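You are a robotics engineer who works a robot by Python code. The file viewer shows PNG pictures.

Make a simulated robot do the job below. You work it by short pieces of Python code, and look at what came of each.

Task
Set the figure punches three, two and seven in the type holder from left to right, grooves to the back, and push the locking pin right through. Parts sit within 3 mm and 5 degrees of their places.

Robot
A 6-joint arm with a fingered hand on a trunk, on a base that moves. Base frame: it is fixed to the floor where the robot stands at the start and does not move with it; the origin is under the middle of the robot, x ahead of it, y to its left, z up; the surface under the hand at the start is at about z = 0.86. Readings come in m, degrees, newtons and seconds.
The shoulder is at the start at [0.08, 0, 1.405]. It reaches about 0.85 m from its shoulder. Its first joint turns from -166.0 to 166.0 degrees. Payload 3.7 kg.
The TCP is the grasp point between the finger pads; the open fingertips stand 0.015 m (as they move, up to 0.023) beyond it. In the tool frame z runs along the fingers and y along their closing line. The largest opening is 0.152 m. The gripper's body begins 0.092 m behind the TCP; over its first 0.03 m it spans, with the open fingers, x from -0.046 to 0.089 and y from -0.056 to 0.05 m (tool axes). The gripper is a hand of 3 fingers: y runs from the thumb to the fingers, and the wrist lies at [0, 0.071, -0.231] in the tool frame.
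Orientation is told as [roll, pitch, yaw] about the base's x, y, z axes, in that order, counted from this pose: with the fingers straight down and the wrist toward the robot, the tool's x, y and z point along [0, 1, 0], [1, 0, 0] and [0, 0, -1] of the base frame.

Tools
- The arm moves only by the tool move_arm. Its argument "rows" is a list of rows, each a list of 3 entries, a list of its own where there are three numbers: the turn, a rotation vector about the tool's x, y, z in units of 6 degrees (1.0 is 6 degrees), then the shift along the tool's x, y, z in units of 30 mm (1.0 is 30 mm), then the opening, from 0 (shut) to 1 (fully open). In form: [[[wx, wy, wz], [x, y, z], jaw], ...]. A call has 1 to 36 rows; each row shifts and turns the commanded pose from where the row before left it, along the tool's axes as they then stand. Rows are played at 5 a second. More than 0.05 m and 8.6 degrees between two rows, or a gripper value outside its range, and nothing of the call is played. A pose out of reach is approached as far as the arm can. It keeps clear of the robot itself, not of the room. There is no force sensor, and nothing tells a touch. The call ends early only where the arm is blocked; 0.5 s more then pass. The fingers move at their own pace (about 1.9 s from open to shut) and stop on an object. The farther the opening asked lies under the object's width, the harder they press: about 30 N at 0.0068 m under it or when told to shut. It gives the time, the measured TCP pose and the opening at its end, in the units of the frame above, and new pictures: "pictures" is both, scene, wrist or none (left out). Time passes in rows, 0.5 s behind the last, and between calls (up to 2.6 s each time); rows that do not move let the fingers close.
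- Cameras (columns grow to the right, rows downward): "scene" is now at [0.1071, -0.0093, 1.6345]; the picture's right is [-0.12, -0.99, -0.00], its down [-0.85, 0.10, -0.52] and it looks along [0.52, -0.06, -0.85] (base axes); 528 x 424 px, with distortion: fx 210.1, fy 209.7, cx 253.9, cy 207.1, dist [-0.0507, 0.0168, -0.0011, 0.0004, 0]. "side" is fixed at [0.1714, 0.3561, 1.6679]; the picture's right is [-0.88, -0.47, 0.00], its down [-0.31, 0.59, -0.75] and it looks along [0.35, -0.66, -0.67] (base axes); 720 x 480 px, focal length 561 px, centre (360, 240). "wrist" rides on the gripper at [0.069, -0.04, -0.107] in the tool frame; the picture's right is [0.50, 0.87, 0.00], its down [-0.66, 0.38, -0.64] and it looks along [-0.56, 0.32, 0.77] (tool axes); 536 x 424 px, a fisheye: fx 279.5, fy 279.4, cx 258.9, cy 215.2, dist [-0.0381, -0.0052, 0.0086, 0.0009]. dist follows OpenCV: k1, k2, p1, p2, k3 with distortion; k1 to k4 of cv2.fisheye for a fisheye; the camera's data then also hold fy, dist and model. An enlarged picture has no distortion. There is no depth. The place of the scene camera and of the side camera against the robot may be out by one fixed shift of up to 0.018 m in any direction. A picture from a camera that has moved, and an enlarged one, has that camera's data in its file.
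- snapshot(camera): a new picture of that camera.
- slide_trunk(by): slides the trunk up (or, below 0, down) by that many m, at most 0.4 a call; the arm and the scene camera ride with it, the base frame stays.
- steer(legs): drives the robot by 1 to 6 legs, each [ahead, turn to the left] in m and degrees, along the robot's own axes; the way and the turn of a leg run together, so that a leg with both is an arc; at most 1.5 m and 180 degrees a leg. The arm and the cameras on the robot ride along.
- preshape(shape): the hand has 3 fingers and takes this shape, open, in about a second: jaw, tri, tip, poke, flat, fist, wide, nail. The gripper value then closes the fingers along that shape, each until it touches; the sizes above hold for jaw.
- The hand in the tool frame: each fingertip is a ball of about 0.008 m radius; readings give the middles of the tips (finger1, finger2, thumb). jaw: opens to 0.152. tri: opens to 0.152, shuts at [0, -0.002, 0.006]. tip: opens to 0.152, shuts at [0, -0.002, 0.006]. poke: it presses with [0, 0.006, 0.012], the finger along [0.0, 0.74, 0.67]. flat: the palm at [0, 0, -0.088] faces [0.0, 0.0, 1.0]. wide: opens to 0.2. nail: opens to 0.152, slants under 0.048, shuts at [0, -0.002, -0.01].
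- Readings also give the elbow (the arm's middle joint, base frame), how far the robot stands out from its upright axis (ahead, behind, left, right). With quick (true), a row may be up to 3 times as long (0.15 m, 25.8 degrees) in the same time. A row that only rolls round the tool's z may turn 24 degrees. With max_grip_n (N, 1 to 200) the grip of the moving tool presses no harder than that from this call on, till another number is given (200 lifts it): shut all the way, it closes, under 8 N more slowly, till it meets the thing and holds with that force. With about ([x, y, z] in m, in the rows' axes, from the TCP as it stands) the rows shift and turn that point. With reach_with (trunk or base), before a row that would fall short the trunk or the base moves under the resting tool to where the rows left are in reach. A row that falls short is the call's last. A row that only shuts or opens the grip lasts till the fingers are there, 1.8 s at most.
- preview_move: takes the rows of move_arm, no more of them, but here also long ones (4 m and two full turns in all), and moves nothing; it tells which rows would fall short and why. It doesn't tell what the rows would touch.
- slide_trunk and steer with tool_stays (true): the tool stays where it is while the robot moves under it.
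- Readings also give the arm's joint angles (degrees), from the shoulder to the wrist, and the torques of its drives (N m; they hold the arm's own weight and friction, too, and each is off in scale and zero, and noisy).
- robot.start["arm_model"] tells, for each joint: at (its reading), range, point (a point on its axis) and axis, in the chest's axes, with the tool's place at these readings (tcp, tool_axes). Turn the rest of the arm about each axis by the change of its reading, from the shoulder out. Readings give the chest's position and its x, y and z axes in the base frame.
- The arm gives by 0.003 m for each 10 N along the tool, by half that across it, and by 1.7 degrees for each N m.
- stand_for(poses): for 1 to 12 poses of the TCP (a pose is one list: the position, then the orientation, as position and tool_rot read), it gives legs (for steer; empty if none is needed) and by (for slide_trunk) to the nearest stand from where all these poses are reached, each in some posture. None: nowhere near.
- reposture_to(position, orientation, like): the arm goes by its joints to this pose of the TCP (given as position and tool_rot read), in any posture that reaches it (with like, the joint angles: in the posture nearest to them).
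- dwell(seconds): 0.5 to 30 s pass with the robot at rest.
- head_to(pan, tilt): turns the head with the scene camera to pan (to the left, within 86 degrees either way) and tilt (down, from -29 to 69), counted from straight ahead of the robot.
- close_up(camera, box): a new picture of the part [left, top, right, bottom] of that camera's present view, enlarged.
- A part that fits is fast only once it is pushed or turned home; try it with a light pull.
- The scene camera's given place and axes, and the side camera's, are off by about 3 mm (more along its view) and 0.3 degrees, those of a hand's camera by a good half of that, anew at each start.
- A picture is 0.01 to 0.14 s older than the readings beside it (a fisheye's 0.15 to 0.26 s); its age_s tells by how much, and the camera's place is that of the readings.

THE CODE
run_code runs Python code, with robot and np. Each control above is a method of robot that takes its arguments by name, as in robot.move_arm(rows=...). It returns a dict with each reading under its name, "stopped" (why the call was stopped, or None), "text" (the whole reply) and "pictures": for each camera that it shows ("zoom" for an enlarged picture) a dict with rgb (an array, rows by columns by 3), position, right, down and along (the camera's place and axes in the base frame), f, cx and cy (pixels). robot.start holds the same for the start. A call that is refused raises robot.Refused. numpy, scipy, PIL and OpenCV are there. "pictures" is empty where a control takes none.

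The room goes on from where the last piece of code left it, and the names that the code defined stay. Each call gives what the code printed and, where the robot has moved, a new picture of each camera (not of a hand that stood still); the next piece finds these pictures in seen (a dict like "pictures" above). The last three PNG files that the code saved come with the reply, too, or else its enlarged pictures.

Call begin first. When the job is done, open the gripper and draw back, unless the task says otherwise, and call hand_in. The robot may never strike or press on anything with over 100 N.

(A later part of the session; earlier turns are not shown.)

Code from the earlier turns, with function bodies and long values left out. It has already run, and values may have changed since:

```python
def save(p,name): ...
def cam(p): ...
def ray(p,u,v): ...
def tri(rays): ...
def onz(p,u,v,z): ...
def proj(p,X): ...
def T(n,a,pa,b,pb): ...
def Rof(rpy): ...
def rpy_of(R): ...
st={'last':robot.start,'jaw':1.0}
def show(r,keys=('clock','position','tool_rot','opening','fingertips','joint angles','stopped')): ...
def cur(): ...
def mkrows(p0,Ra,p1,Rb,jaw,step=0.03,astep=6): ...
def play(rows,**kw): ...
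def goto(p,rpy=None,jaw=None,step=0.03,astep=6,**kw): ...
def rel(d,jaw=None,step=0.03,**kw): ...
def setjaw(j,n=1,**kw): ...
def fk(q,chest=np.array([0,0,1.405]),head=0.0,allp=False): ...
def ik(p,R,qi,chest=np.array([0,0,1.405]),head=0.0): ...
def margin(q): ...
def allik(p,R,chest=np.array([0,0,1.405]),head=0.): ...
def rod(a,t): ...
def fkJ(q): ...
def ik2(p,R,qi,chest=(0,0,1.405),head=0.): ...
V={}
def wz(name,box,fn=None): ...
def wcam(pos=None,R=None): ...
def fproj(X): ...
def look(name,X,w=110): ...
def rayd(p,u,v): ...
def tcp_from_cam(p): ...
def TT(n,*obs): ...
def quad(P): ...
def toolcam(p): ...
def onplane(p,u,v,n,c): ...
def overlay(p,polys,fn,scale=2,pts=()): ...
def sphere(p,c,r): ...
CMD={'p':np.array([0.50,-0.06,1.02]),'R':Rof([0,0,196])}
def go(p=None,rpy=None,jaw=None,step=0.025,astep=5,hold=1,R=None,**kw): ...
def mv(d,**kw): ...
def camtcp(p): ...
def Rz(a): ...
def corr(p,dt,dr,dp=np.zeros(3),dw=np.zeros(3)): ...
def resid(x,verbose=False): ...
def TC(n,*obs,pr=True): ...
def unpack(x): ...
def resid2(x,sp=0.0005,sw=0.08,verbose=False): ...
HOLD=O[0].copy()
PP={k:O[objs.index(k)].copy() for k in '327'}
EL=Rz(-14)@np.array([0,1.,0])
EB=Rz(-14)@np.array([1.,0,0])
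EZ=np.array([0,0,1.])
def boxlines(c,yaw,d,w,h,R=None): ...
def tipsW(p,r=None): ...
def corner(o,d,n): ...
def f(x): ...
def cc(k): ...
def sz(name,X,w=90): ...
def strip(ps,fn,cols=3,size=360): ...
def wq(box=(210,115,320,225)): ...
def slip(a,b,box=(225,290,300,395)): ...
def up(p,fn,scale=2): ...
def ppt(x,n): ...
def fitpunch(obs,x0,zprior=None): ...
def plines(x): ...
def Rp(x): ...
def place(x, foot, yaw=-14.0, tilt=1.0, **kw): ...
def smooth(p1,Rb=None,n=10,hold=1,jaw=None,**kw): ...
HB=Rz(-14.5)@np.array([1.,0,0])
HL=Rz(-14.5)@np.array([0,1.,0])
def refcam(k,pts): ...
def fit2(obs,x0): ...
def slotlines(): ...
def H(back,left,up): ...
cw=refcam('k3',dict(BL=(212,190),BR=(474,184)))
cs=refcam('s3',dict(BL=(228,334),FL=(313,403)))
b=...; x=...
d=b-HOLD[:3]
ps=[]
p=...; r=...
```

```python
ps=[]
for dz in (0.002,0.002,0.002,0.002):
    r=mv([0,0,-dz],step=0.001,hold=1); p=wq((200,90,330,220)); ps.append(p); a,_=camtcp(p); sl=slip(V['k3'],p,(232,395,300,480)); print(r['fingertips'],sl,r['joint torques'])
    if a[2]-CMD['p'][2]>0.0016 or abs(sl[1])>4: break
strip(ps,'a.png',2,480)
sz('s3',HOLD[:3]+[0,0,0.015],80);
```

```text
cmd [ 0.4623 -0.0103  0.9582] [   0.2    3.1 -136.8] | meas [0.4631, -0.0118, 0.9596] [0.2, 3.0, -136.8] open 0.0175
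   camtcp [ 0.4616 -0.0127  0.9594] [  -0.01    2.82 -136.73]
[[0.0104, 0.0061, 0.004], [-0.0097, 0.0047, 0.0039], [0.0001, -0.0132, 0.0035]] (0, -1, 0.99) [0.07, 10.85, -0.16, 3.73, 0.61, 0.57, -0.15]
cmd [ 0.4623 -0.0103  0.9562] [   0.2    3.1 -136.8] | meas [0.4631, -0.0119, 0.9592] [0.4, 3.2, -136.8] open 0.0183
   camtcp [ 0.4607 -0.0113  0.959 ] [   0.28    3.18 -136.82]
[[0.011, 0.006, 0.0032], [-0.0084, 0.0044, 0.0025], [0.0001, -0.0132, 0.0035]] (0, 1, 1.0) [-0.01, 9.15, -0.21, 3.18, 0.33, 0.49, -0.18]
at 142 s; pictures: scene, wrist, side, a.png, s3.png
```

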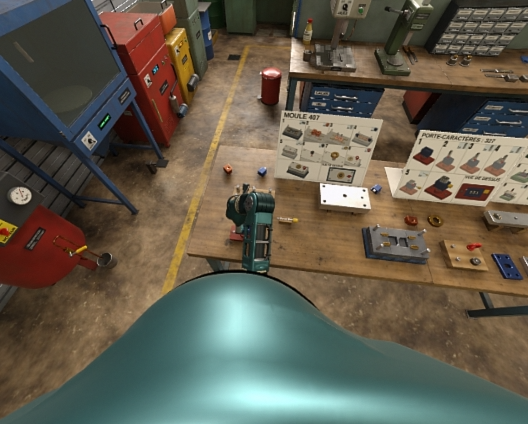

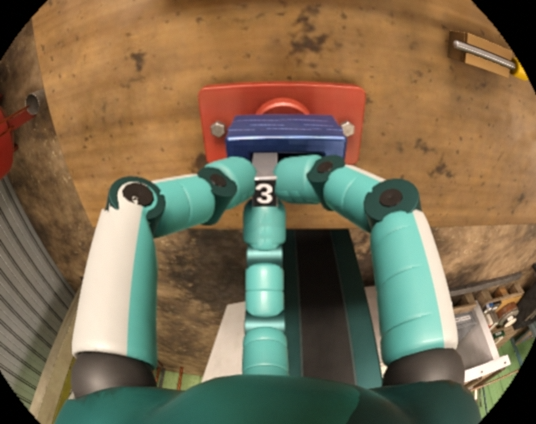

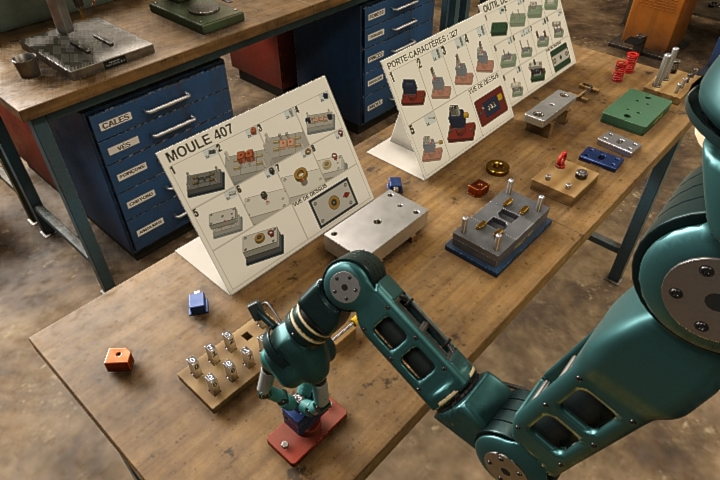

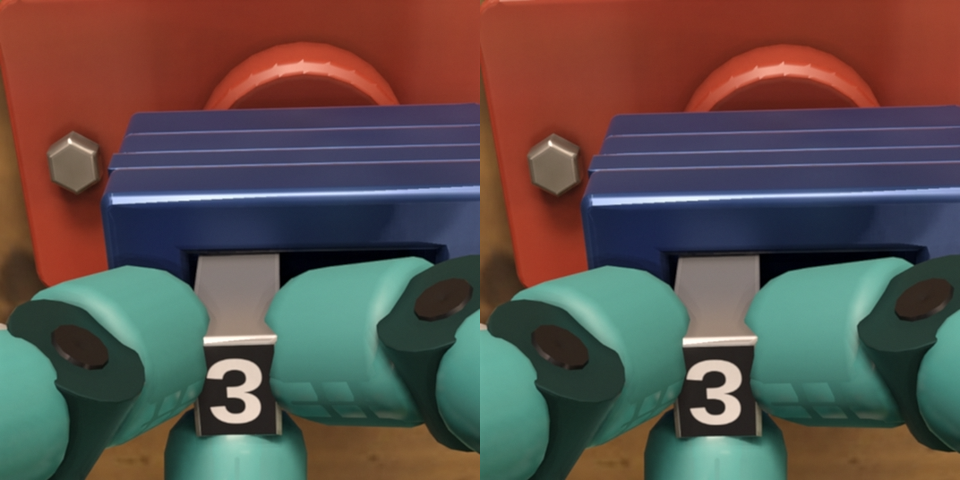

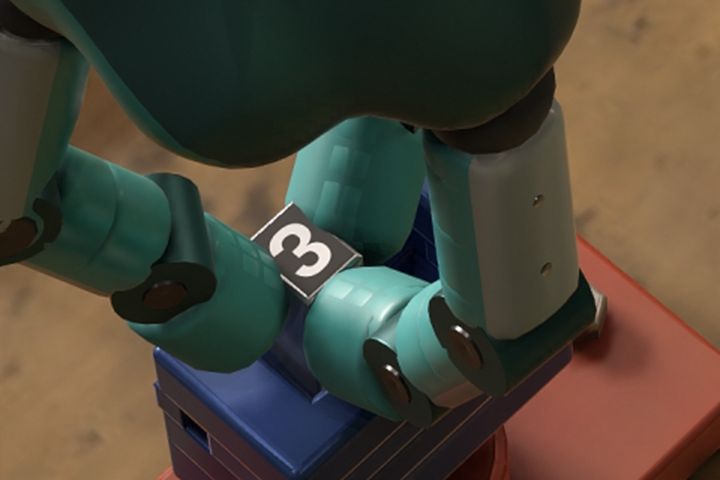

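```python
mv([0,0,0.0035]+0.0012*HL,step=0.002,hold=1)
r=setjaw(0.17,5); print(r['opening'],r['fingertips'])
r=mv([0,0,0.03],step=0.006,hold=1)
go(rpy=[0,0,222],jaw=0.4,hold=3)
p=wz('k5',[200,90,330,220]); camtcp(p)
sz('s3',HOLD[:3]+[0,0,0.010],80);
```

```text
cmd [ 0.4626 -0.0092  0.9597] [   0.2    3.1 -136.8] | meas [0.4634, -0.0095, 0.9597] [0.2, 3.0, -136.6] open 0.0173
0.0254 [[0.0172, 0.0095, 0.0056], [-0.018, 0.0108, 0.0063], [0.0006, -0.0216, 0.0066]]
cmd [ 0.4626 -0.0092  0.9897] [   0.2    3.1 -136.8] | meas [0.4634, -0.0101, 0.9901] [0.3, 3.0, -136.7] open 0.0254
cmd [ 0.4626 -0.0092  0.9897] [   0.    0. -138.] | meas [0.4629, -0.0106, 0.9905] [0.0, 0.0, -138.1] open 0.0606
   camtcp [ 0.4629 -0.0098  0.99  ] [  -0.02    0.06 -138.03]
at 147 s; pictures: scene, wrist, side, k5.png, s3.png
```

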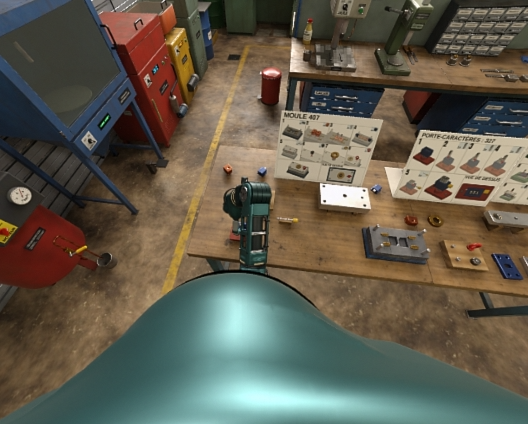

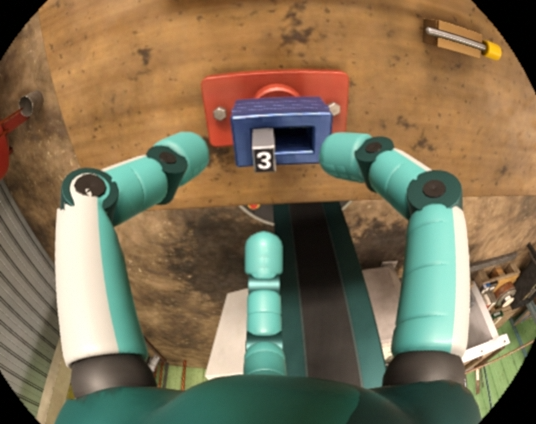

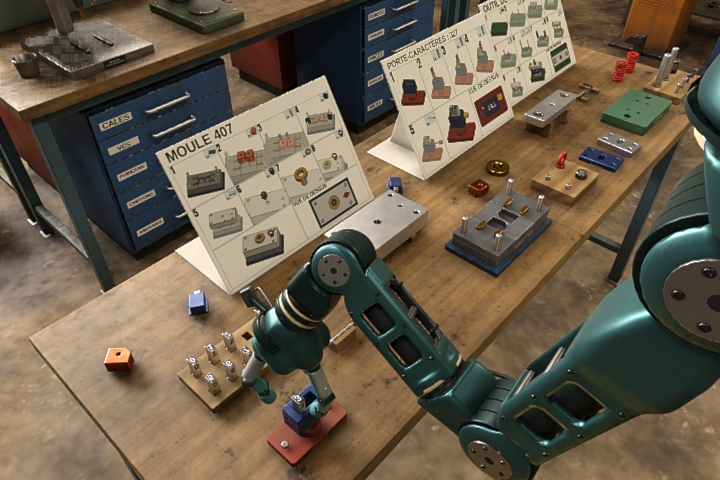

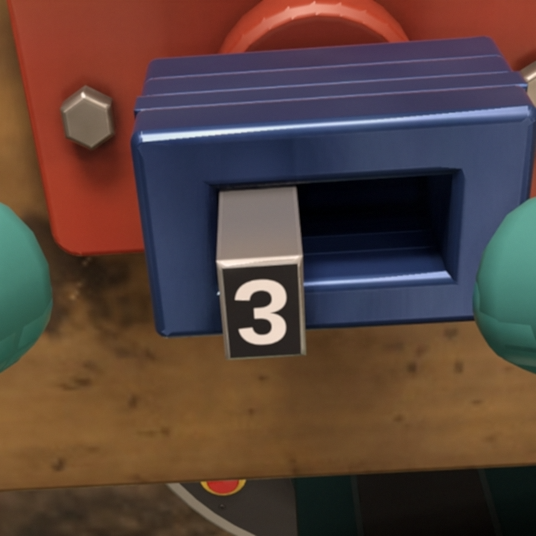

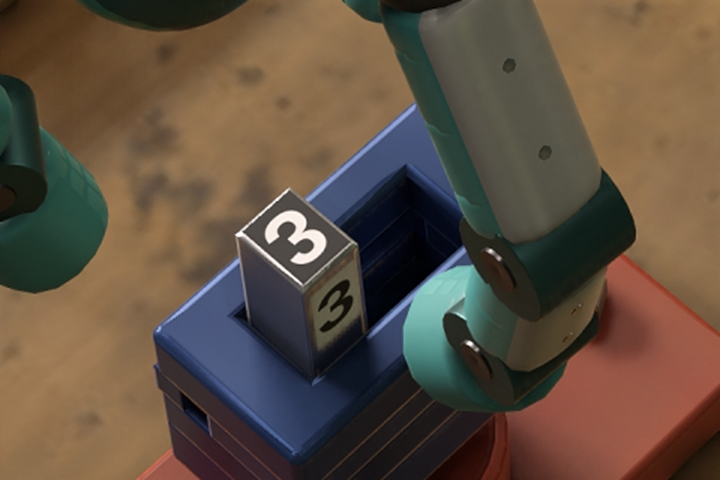

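```python
cw=refcam('k5',dict(BL=(207,182),BR=(465,168),FR=(458,282)))
cs=refcam('s3',dict(BL=(228,315),BR=(408,163),FL=(313,385)))
x3,b3=fit2([(cw,'tBL',(217,259)),(cw,'tBR',(302,255)),(cw,'tFL',(225,360)),(cw,'tFR',(306,356)),(cs,'tBL',(235,234)),(cs,'tBR',(289,187)),(cs,'tFR',(358,244)),(cs,'tFL',(303,292))],np.r_[H(0,12,24),-14,0,0])
g=PP['2'][:3]-0.0008*EB-0.0008*EL
for z in (0.9145,1.0): print(ik2([g[0],g[1],z],Rof([0,0,226]),[15,44,0,45,40,-60,110],st['last']['chest position']))
smooth(CMD['p']+[0,0,0.01],n=3,hold=0,jaw=0.135)
smooth([g[0],g[1],0.985],Rof([0,0,226]),n=14,hold=0)
smooth([g[0],g[1],0.937],n=7,hold=3); print(st['last']['joint angles'])
p=wz('g7',[200,110,330,240]); camtcp(p); q=cc('g7')
overlay(q,[(l,'yellow') for l in boxlines(PP['2'][:3],-14,.0156,.0115,0.037)]+[(sphere(q,t,0.008),'red') for t in tipsW(p)],'g7.png')
```

```text
k5 cam shift mm [-1.1   0.72  0.2 ] res [ 0.5  1.4  0.4 -0.6 -1.2 -0.2]
s3 cam shift mm [-0.34 -0.1  -0.14] res [ 3.4  0.3 -2.2 -1.5 -1.   1.2]
yaw -14.4 tiltback 1.5 tiltright -0.6 L 0.0500 | foot back -1.2 left 11.8 up -26.2 | top 0.1 12.3 23.8 res [ 0.6  1.4  0.1  0.9  0.9 -1.  -0.9 -0.9  1.1  0.9  0.5  0.8 -2.1 -0.8
 -0.5 -0.8  0. ]
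(array([ 14.2223,  58.3916,   0.    ,   9.9256,  43.2941, -53.8238,
        97.8948]), np.float64(0.006554264379118459))
(array([ 14.2895,  49.8117,   0.    ,  47.4919,  34.9086, -77.3753,
       118.0088]), np.float64(4.73680576713101e-05))
cmd [ 0.4626 -0.0092  0.9997] [   0.    0. -138.] | meas [0.4619, -0.0088, 1.0022] [0.0, 0.1, -138.1] open 0.0274 [[0.0169, 0.0101, 0.0055], [-0.0168, 0.0099, 0.0054], [-0.0002, -0.02, 0.005]]
cmd [ 0.6582 -0.0841  0.985 ] [   0.    0. -134.] | meas [0.6594, -0.086, 0.9853] [-0.3, 0.1, -133.9] open 0.0209 [[0.0152, 0.0086, 0.0058], [-0.0159, 0.0091, 0.0061], [0.0002, -0.0191, 0.0058]]
cmd [ 0.6582 -0.0841  0.937 ] [   0.    0. -134.] | meas [0.6581, -0.084, 0.9375] [-0.3, 0.1, -133.9] open 0.0209 [[0.0152, 0.0086, 0.0058], [-0.0159, 0.0091, 0.0061], [0.0002, -0.0191, 0.0058]]
[14.5, 53.5, 0.0, 25.9, 39.0, -63.3, 106.5]
   camtcp [ 0.6568 -0.0843  0.9383] [  -0.24    0.11 -133.94]
at 153 s; pictures: scene, wrist, side, g7.png
```

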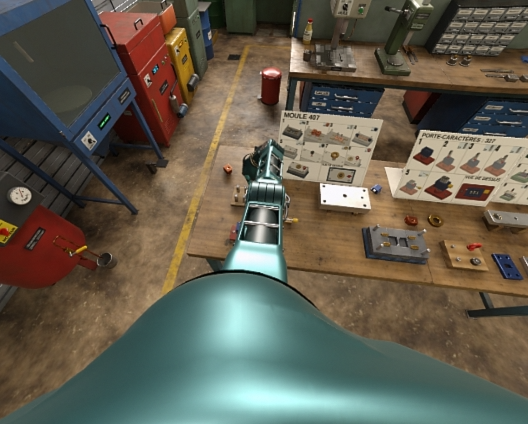

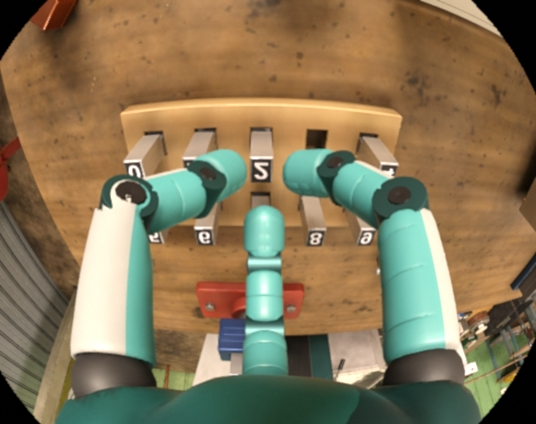

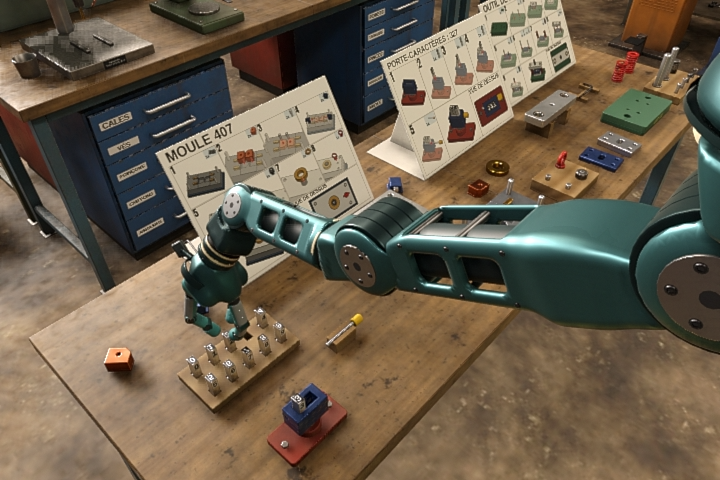

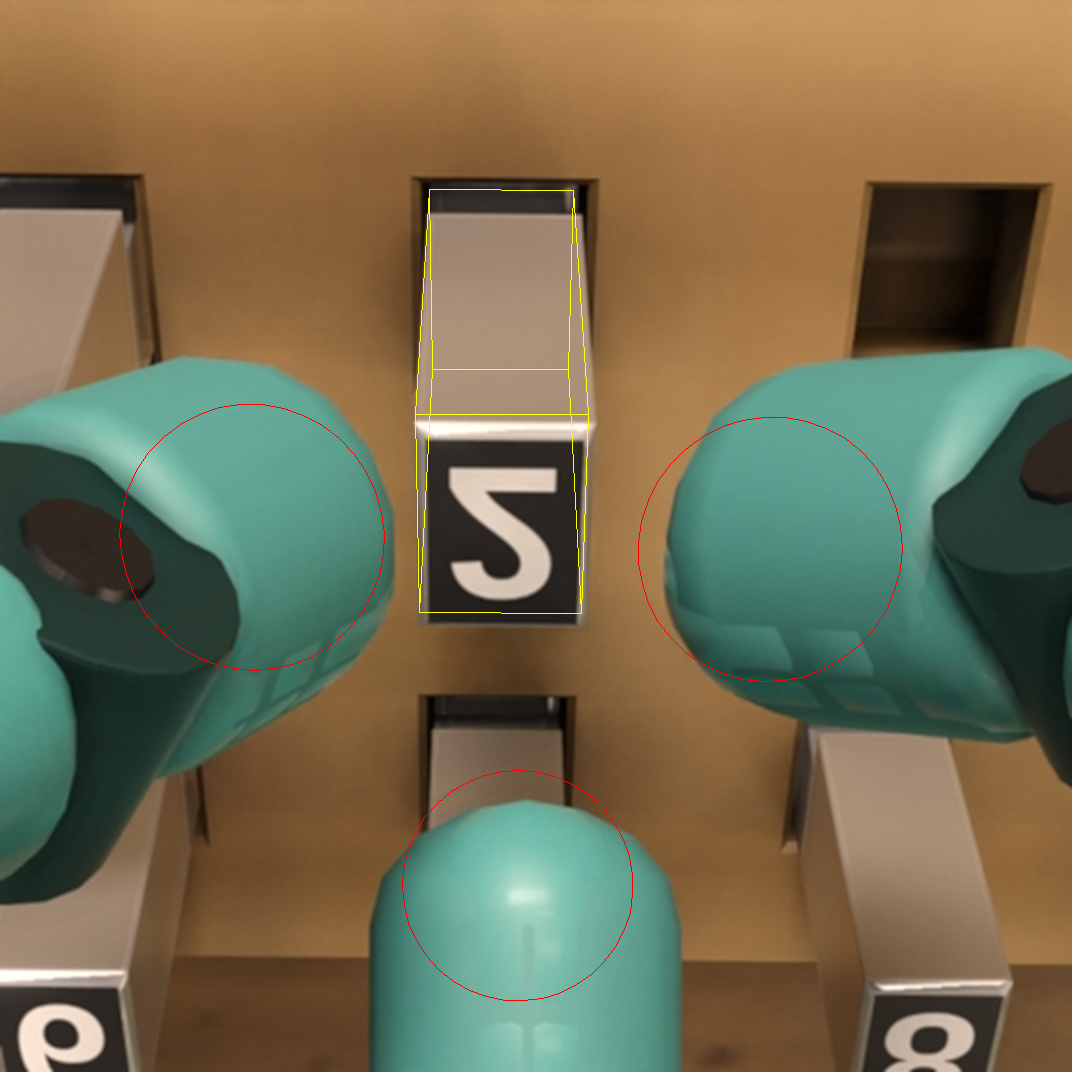

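```python
r=mv([0,0,0.012],step=0.006,hold=0)
r=robot.slide_trunk(by=-0.04,tool_stays=True); st['last']=r; show(r)
mv(0.0006*EL+[0,0,-0.012],step=0.006,hold=2)
ps=[wq()]; camtcp(ps[0])
strip(ps,'a.png',1,536)
```

```text
cmd [ 0.6582 -0.0841  0.949 ] [   0.    0. -134.] | meas [0.6569, -0.0848, 0.9499] [-0.3, 0.1, -133.9] open 0.0209
{'clock': 155.5, 'position': [0.6572, -0.0851, 0.9502], 'tool_rot': [-0.3, 0.1, -133.9], 'opening': 0.0209, 'fingertips': [[0.0152, 0.0086, 0.0058], [-0.0159, 0.0091, 0.0061], [0.0002, -0.0191, 0.0058]], 'joint angles': [14.5, 49.5, 0.0, 45.7, 35.4, -75.9, 116.6], 'stopped': None}
cmd [ 0.6583 -0.0835  0.937 ] [   0.    0. -134.] | meas [0.6582, -0.0848, 0.9381] [-0.3, 0.1, -133.9] open 0.0209
   camtcp [ 0.6571 -0.0842  0.9383] [  -0.22    0.11 -133.93]
at 157 s; pictures: scene, wrist, side, a.png
```

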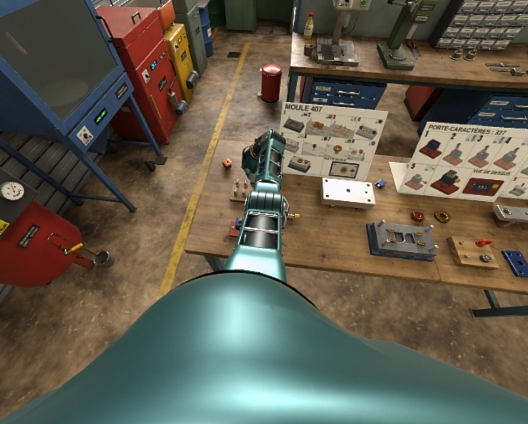

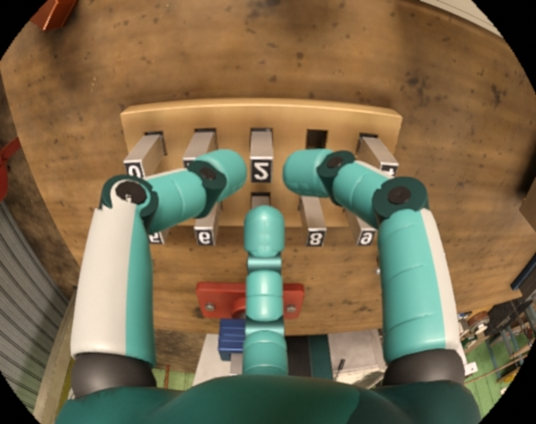

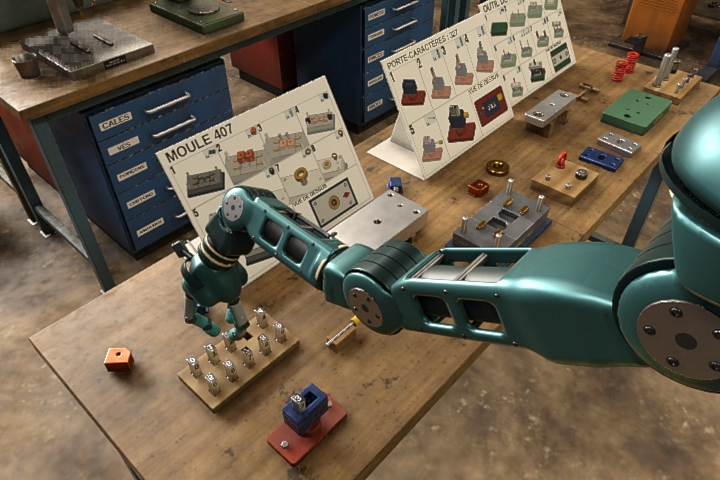

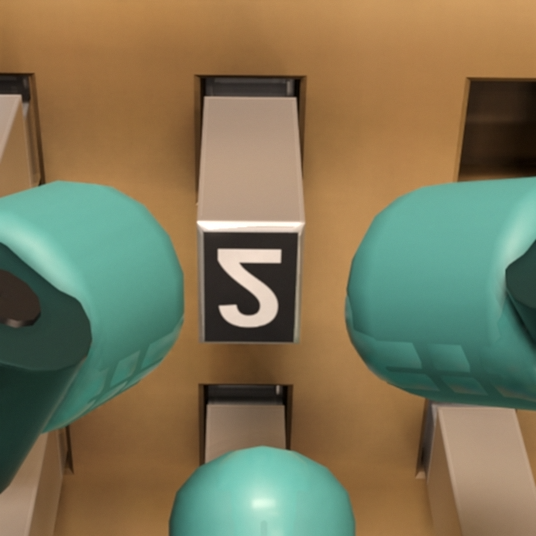

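```python
ps=[]
r=go([CMD['p'][0]+0.0002,CMD['p'][1]+0.0005,0.9135],step=0.004,hold=2); ps.append(wq()); camtcp(ps[-1])
r=mv(0.0008*EL,hold=1)
r=setjaw(0.085,5); print(r['opening'],r['fingertips']); ps.append(wq()); camtcp(ps[-1])
strip(ps+[V['k1']],'a.png',3,480)
sz('s2',[0.658,-0.085,0.91],80);
```

```text
cmd [ 0.6585 -0.083   0.9135] [   0.    0. -134.] | meas [0.6581, -0.0834, 0.9142] [-0.3, 0.1, -133.9] open 0.0209
   camtcp [ 0.66   -0.084   0.9145] [  -0.25    0.06 -133.92]
cmd [ 0.6587 -0.0822  0.9135] [   0.    0. -134.] | meas [0.66, -0.0832, 0.9152] [-0.3, 0.1, -133.9] open 0.0209
0.0167 [[0.0113, 0.0069, 0.0046], [-0.0081, 0.0052, 0.0033], [0.0002, -0.0131, 0.0042]]
   camtcp [ 0.6593 -0.0826  0.915 ] [  -0.27    0.13 -133.91]
at 161 s; pictures: scene, wrist, side, a.png, s2.png
```

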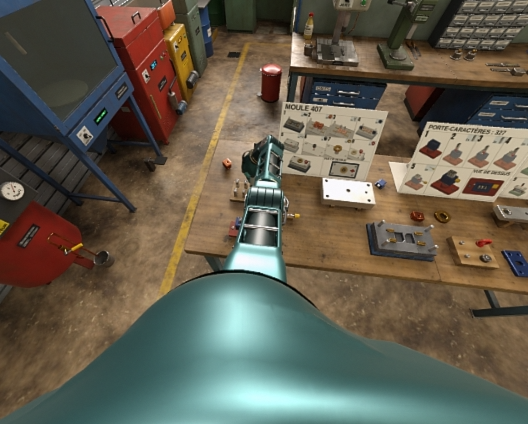

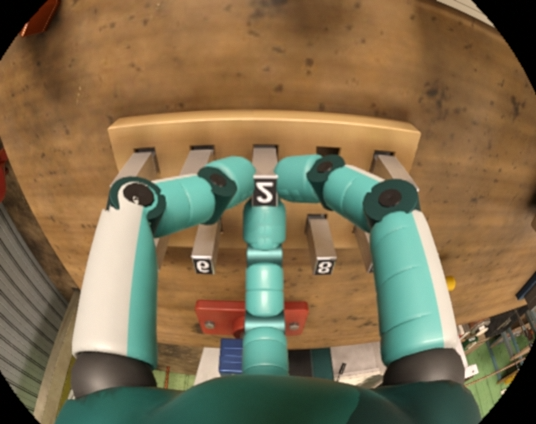

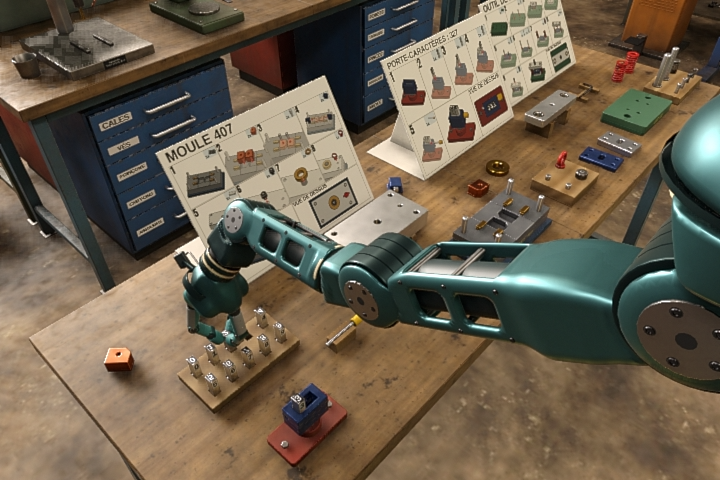

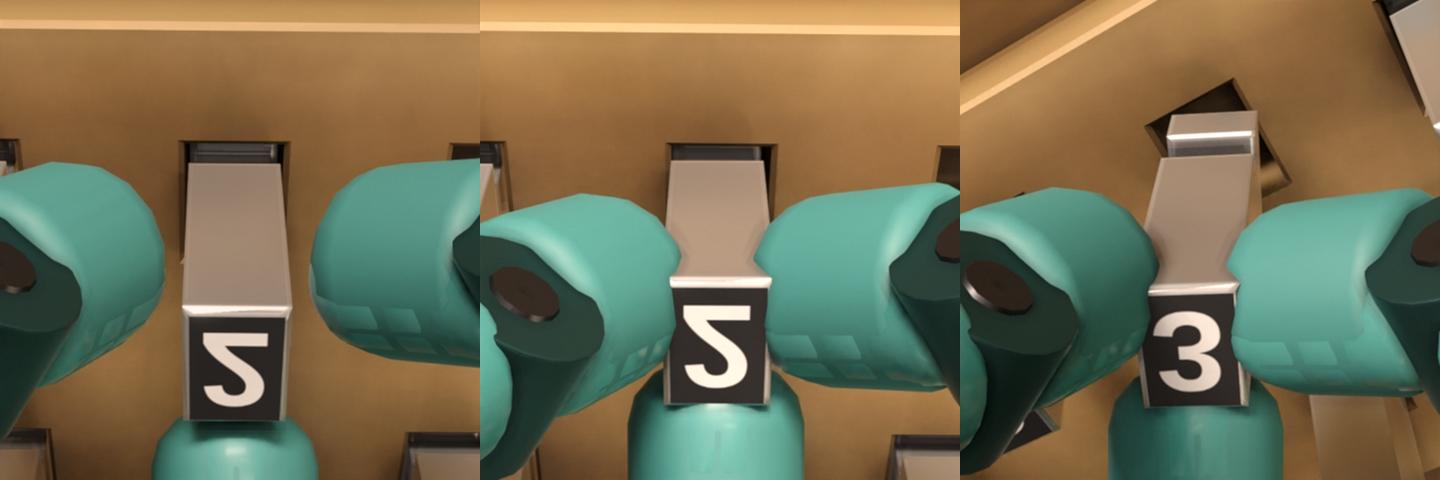

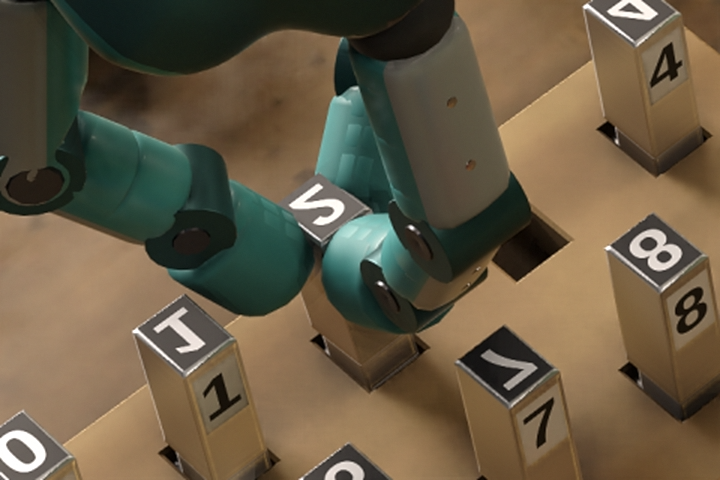

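```python
ref=ps[-1]; ps=[]; TB=(222,325,305,445)
for d in (-0.0015*EB+[0,0,0.005],[0,0,0.004],[0,0,0.003],[0,0,0.003]):
    r=mv(d,step=0.0015,hold=1); ps.append(wq()); sl=slip(ref,ps[-1],TB); print(r['fingertips'],sl)
    if np.hypot(*sl[:2])>9 or sl[2]<0.85: break
strip(ps,'a.png',2,480)
sz('s2',[0.658,-0.085,0.91],80);
```

```text
cmd [ 0.6572 -0.0819  0.9185] [   0.    0. -134.] | meas [0.6577, -0.0819, 0.9181] [-0.3, 0.1, -133.9] open 0.017
[[0.0121, 0.006, 0.0041], [-0.0081, 0.0052, 0.0033], [0.0002, -0.0131, 0.0042]] (0, 2, 0.99)
cmd [ 0.6572 -0.0819  0.9225] [   0.    0. -134.] | meas [0.6557, -0.0836, 0.9224] [-0.3, 0.2, -133.9] open 0.0164
[[0.0121, 0.006, 0.0041], [-0.008, 0.0051, 0.004], [0.0002, -0.0131, 0.0042]] (0, 4, 0.96)
cmd [ 0.6572 -0.0819  0.9255] [   0.    0. -134.] | meas [0.6561, -0.0836, 0.9251] [-0.3, 0.1, -133.9] open 0.0167
[[0.0121, 0.006, 0.0041], [-0.0095, 0.005, 0.0042], [0.0002, -0.0131, 0.0042]] (0, 4, 0.98)
cmd [ 0.6572 -0.0819  0.9285] [   0.    0. -134.] | meas [0.6573, -0.0829, 0.9287] [-0.3, 0.1, -133.9] open 0.0168
[[0.0121, 0.006, 0.0041], [-0.0095, 0.005, 0.0042], [0.0002, -0.0131, 0.0042]] (0, 4, 0.97)
at 166 s; pictures: scene, wrist, side, a.png, s2.png
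```

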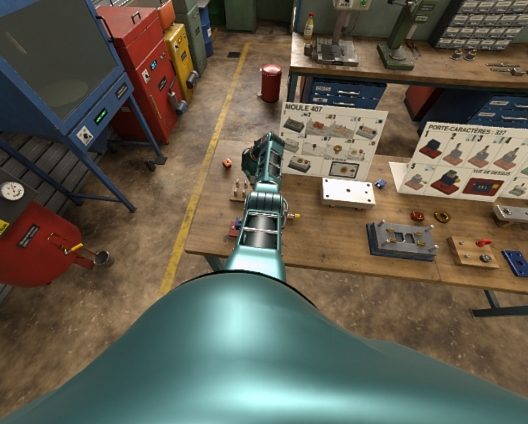

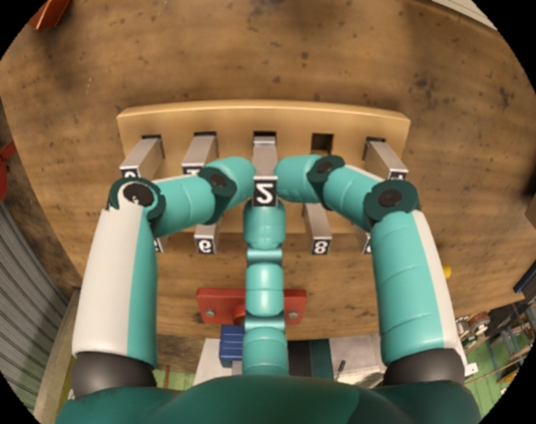

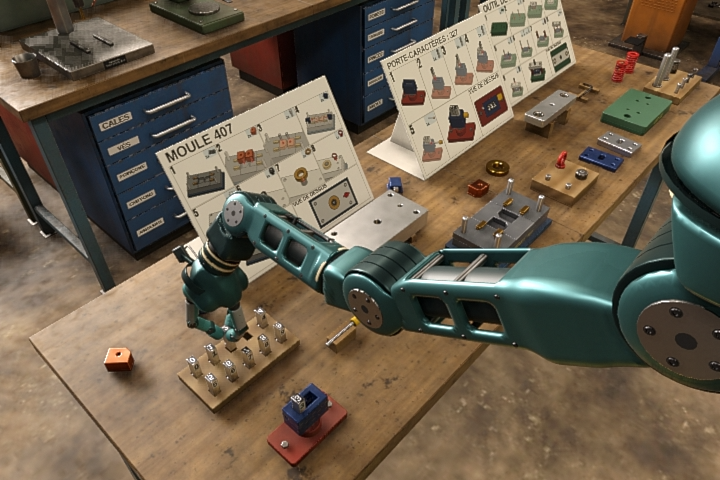

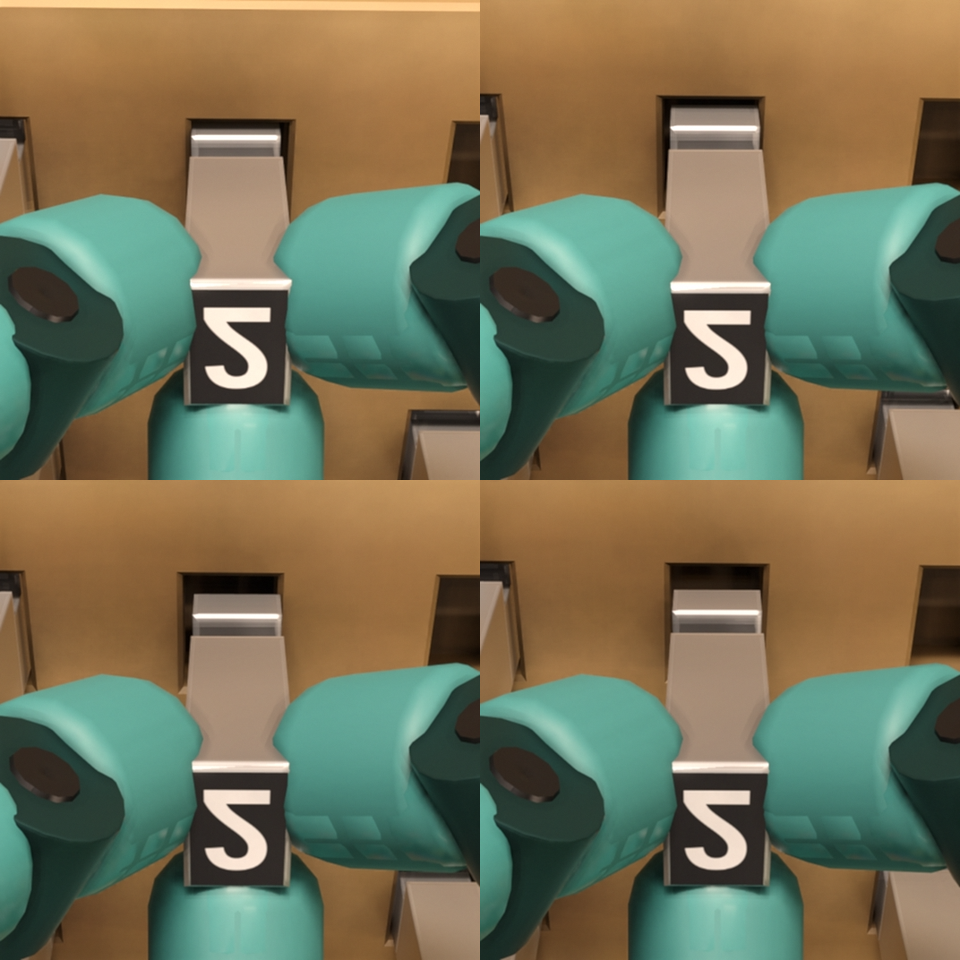

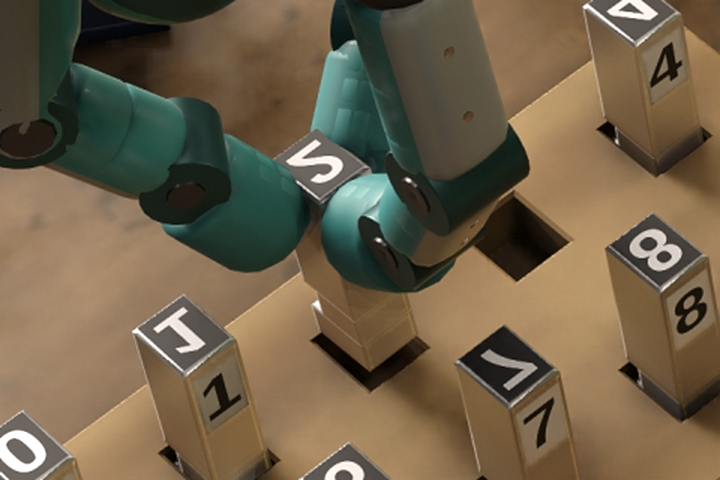

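```python
ref=ps[-1]
r=robot.dwell(seconds=2); st['last']=r; p=wq(); sl=slip(ref,p,TB); print(sl,slip(ref,p,(225,130,305,185)),r['fingertips'])
tgt=H(-1.5,-10,0); tgt[2]=1.0
print(ik2(tgt,CMD['R'],st['last']['joint angles'],st['last']['chest position']))
if np.hypot(*sl[:2])<5:
    smooth([CMD['p'][0],CMD['p'][1],1.0],n=9,hold=0); p=wq(); sl=slip(ref,p,TB); print(sl)
    if np.hypot(*sl[:2])<9:
        smooth(tgt,n=16,hold=0); mv(0.004*HL+[0,0,-0.008],step=0.003,hold=2); print(slip(ref,wq(),TB))
        p=wz('k6',[200,90,330,220]); camtcp(p)
        sz('s3',HOLD[:3]+[0,0,0.02],80)
```

```text
(0, 1, 1.0) (2, 0, 0.99) [[0.0121, 0.006, 0.0041], [-0.0095, 0.005, 0.0042], [0.0002, -0.0131, 0.0042]]
(array([  14.2274,   16.4692,    0.    ,  119.0277,   36.1267, -108.8243,
        140.0053]), np.float64(6.903787962417349e-05))
cmd [ 0.6572 -0.0819  1.    ] [   0.    0. -134.] | meas [0.6568, -0.082, 0.9997] [-0.3, 0.1, -133.9] open 0.0165 [[0.0121, 0.006, 0.0041], [-0.0095, 0.005, 0.0042], [0.0002, -0.0131, 0.0042]]
(1, 2, 0.99)
cmd [ 0.4574 -0.0318  1.    ] [   0.    0. -134.] | meas [0.4578, -0.0339, 0.9997] [-0.3, 0.2, -133.9] open 0.0176 [[0.0121, 0.006, 0.0041], [-0.0095, 0.005, 0.0042], [0.0002, -0.0131, 0.0042]]
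cmd [ 0.4584 -0.0279  0.992 ] [   0.    0. -134.] | meas [0.458, -0.0282, 0.9924] [-0.3, 0.1, -133.9] open 0.0176
(1, 1, 1.0)
   camtcp [ 0.4573 -0.0289  0.9925] [  -0.26    0.11 -133.85]
at 175 s; pictures: scene, wrist, side, k6.png, s3.png
```

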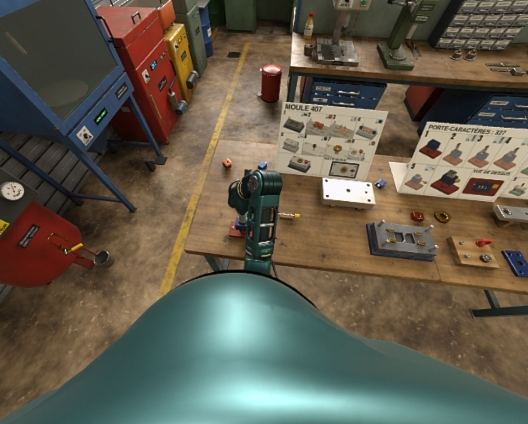

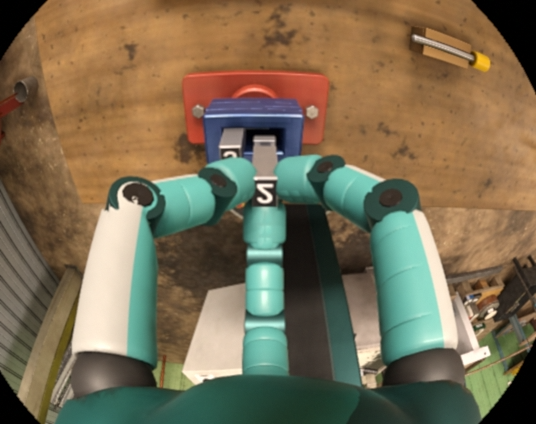

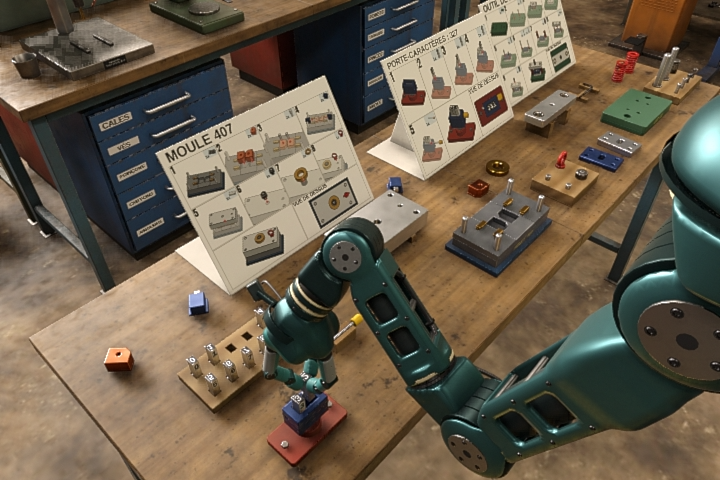

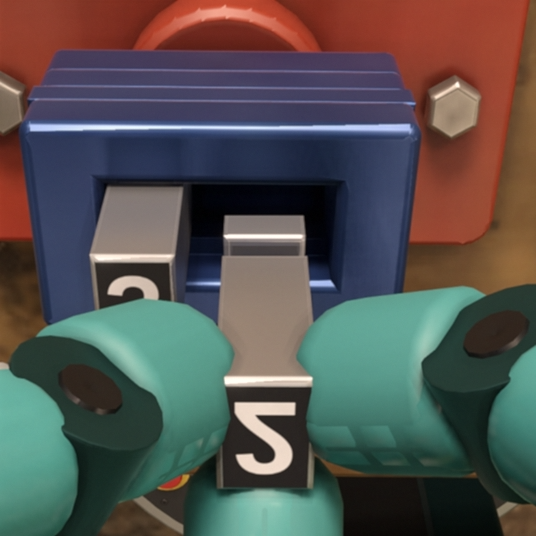

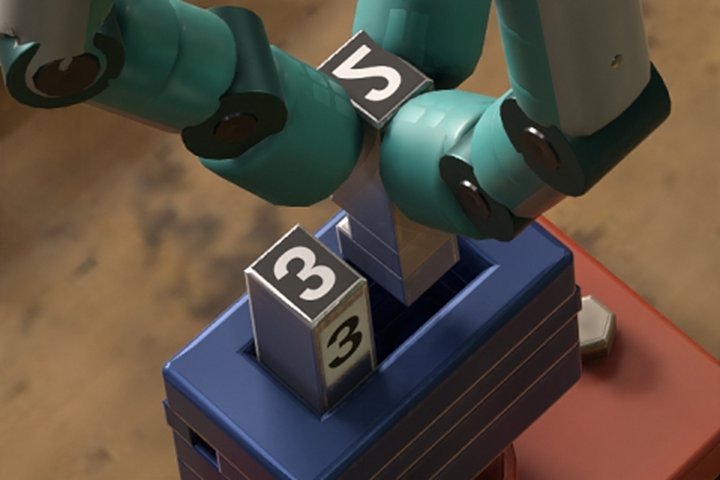

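```python
cw=refcam('k6',dict(BL=(93,175),BR=(347,180),FR=(342,292)))
cs=refcam('s3',dict(BL=(237,352),FL=(322,421),FR=(501,265)))
x,b=fit2([(cw,'bBL',(223,215)),(cw,'bBR',(305,215)),(cw,'tFL',(217,489)),(cw,'tFR',(314,489)),(cs,'bFL',(409,307)),(cs,'bFR',(460,260)),(cs,'bBL',(341,251)),(cs,'tBR',(362,30)),(cs,'tFR',(434,84)),(cs,'tFL',(379,128))],np.r_[H(0,-6,57),-14,0,0])
r=place(x,H(0,-1.8,2),yaw=-14.4,tilt=1,step=0.003,astep=1,hold=2); print(r['fingertips'])
p=wz('k7',[200,90,330,220]); camtcp(p)
sz('s3',HOLD[:3]+[0,0,0.02],80);
```

```text
k6 cam shift mm [ 0.15  1.05 -0.62] res [ 0.9  1.6  1.  -0.8 -2.6 -1.1]
s3 cam shift mm [-0.09 -0.12 -0.37] res [ 4.4 -0.7  0.1  1.2 -4.5 -0.3]
yaw -13.4 tiltback 2.1 tiltright -0.6 L 0.0497 | foot back -0.7 left -7.0 up 8.2 | top 1.1 -6.5 57.9 res [ 2.5  0.2 -2.2 -0.  -0.2 -0.7 -2.9 -0.5 -0.5 -0.8 -1.  -1.2  0.6  2.2
  2.4 -1.1 -0.3 -2.7  1.9  1.1 -0.5]
cmd [ 0.4587 -0.0231  0.9857] [   1.5    1.6 -135. ] | meas [0.4583, -0.0249, 0.9854] [1.5, 1.5, -134.8] open 0.0174
[[0.0121, 0.006, 0.0041], [-0.0095, 0.005, 0.0042], [0.0002, -0.0131, 0.0042]]
   camtcp [ 0.4578 -0.0237  0.9858] [   1.43    1.5  -135.07]
at 177 s; pictures: scene, wrist, side, k7.png, s3.png
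```

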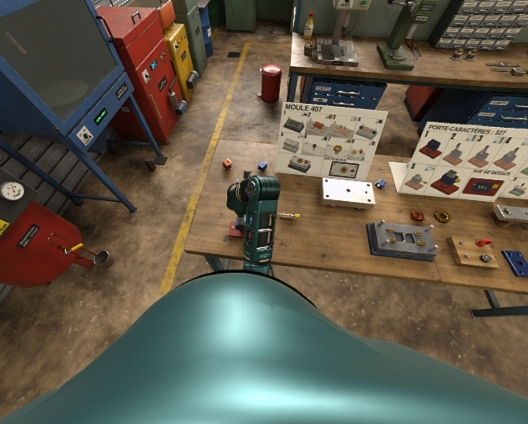

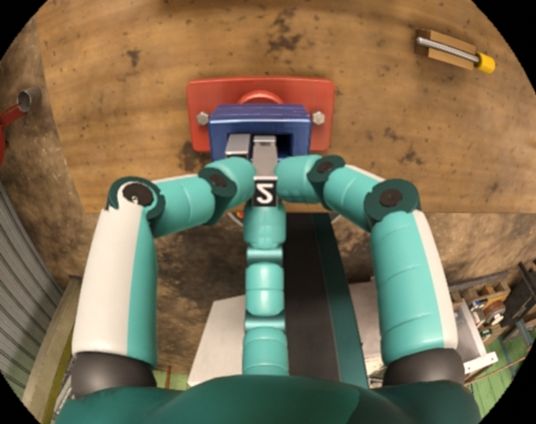

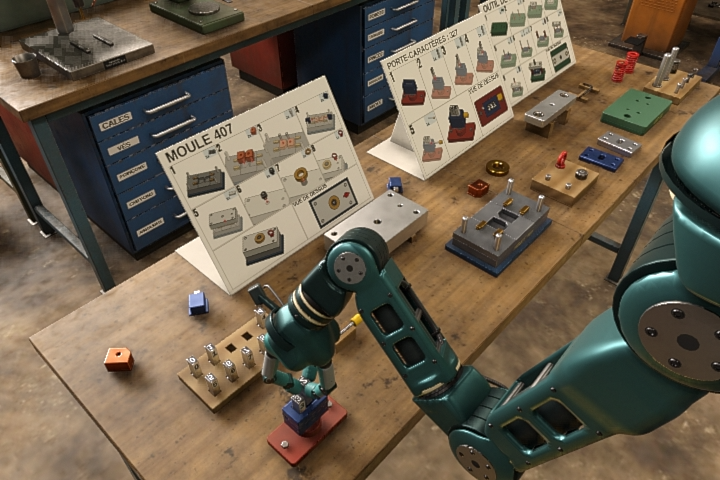

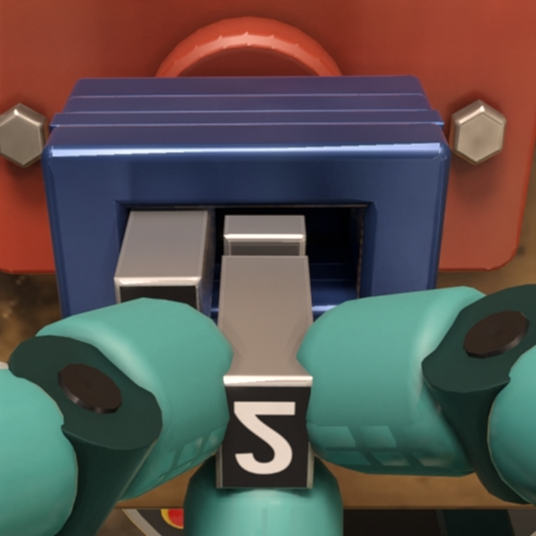

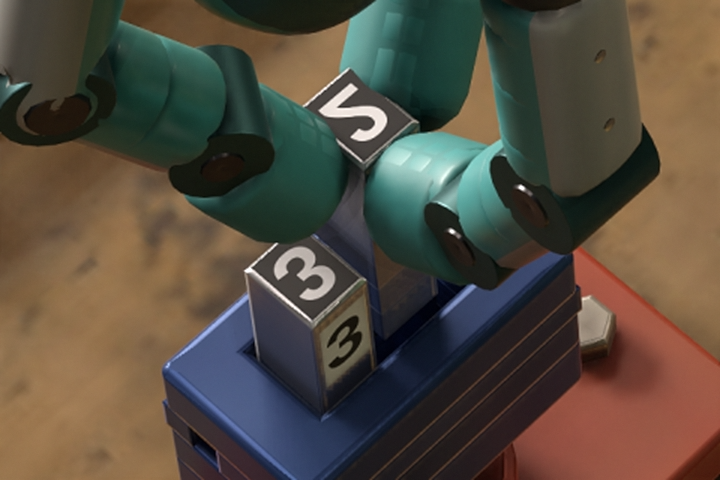

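```python
cw=refcam('k7',dict(BL=(118,201),BR=(374,201)))
x,b=fit2([(cw,'bBL',(224,215)),(cw,'bBR',(305,215)),(cw,'tFL',(217,489)),(cw,'tFR',(314,489)),(cs,'bFL',(385,342)),(cs,'bFR',(437,297)),(cs,'tBR',(348,68)),(cs,'tFR',(420,125)),(cs,'tFL',(365,169))],x)
d=b-HOLD[:3]; ps=[]
if abs(d@HB)<0.0016:
    r=mv(-(d@HB)*HB*0.7+[0,0,-0.0075],step=0.0015,hold=1); p=wq((200,90,330,220)); ps.append(p); camtcp(p); print(r['fingertips'],r['joint torques'],slip(V['k7'],p,(232,395,300,480)))
    r=mv(0.0022*HL+[0,0,-0.003],step=0.001,hold=1); p=wq((200,90,330,220)); ps.append(p); camtcp(p); print(r['fingertips'],r['joint torques'],slip(V['k7'],p,(232,395,300,480)))
    strip(ps,'a.png',2,536)
    sz('s3',HOLD[:3]+[0,0,0.02],80);
```

```text
k7 cam shift mm [ 0.36 -0.24  0.47] res [-1.3  1.1  1.4 -1.1]
yaw -14.3 tiltback 0.2 tiltright -0.3 L 0.0503 | foot back 0.3 left -2.7 up 1.7 | top 0.5 -2.5 52.0 res [ 0.5 -0.3 -3.7 -0.8 -1.2 -1.1 -4.1 -1.2  1.7  0.   1.1 -1.6  4.4 -1.5
  0.4 -2.7  1.7  0.4  0.5]
cmd [ 0.4585 -0.023   0.9782] [   1.5    1.6 -135. ] | meas [0.4586, -0.0232, 0.9791] [1.5, 1.5, -134.8] open 0.0174
   camtcp [ 0.4592 -0.0246  0.9779] [   1.45    1.46 -134.94]
[[0.0121, 0.006, 0.0041], [-0.0095, 0.005, 0.0042], [0.0002, -0.0131, 0.0042]] [-0.01, 12.96, -0.12, 4.08, 0.63, 0.67, -0.14] (0, 0, 1.0)
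cmd [ 0.459  -0.0209  0.9752] [   1.5    1.6 -135. ] | meas [0.4595, -0.0228, 0.9769] [1.5, 1.5, -134.8] open 0.0174
   camtcp [ 0.458  -0.0221  0.9767] [   1.55    1.52 -134.9 ]
[[0.0121, 0.006, 0.0041], [-0.0095, 0.005, 0.0042], [0.0002, -0.0131, 0.0042]] [-0.36, 12.88, -0.35, 3.9, 0.57, 0.76, -0.1] (0, 0, 1.0)
at 180 s; pictures: scene, wrist, side, a.png, s3.png
```

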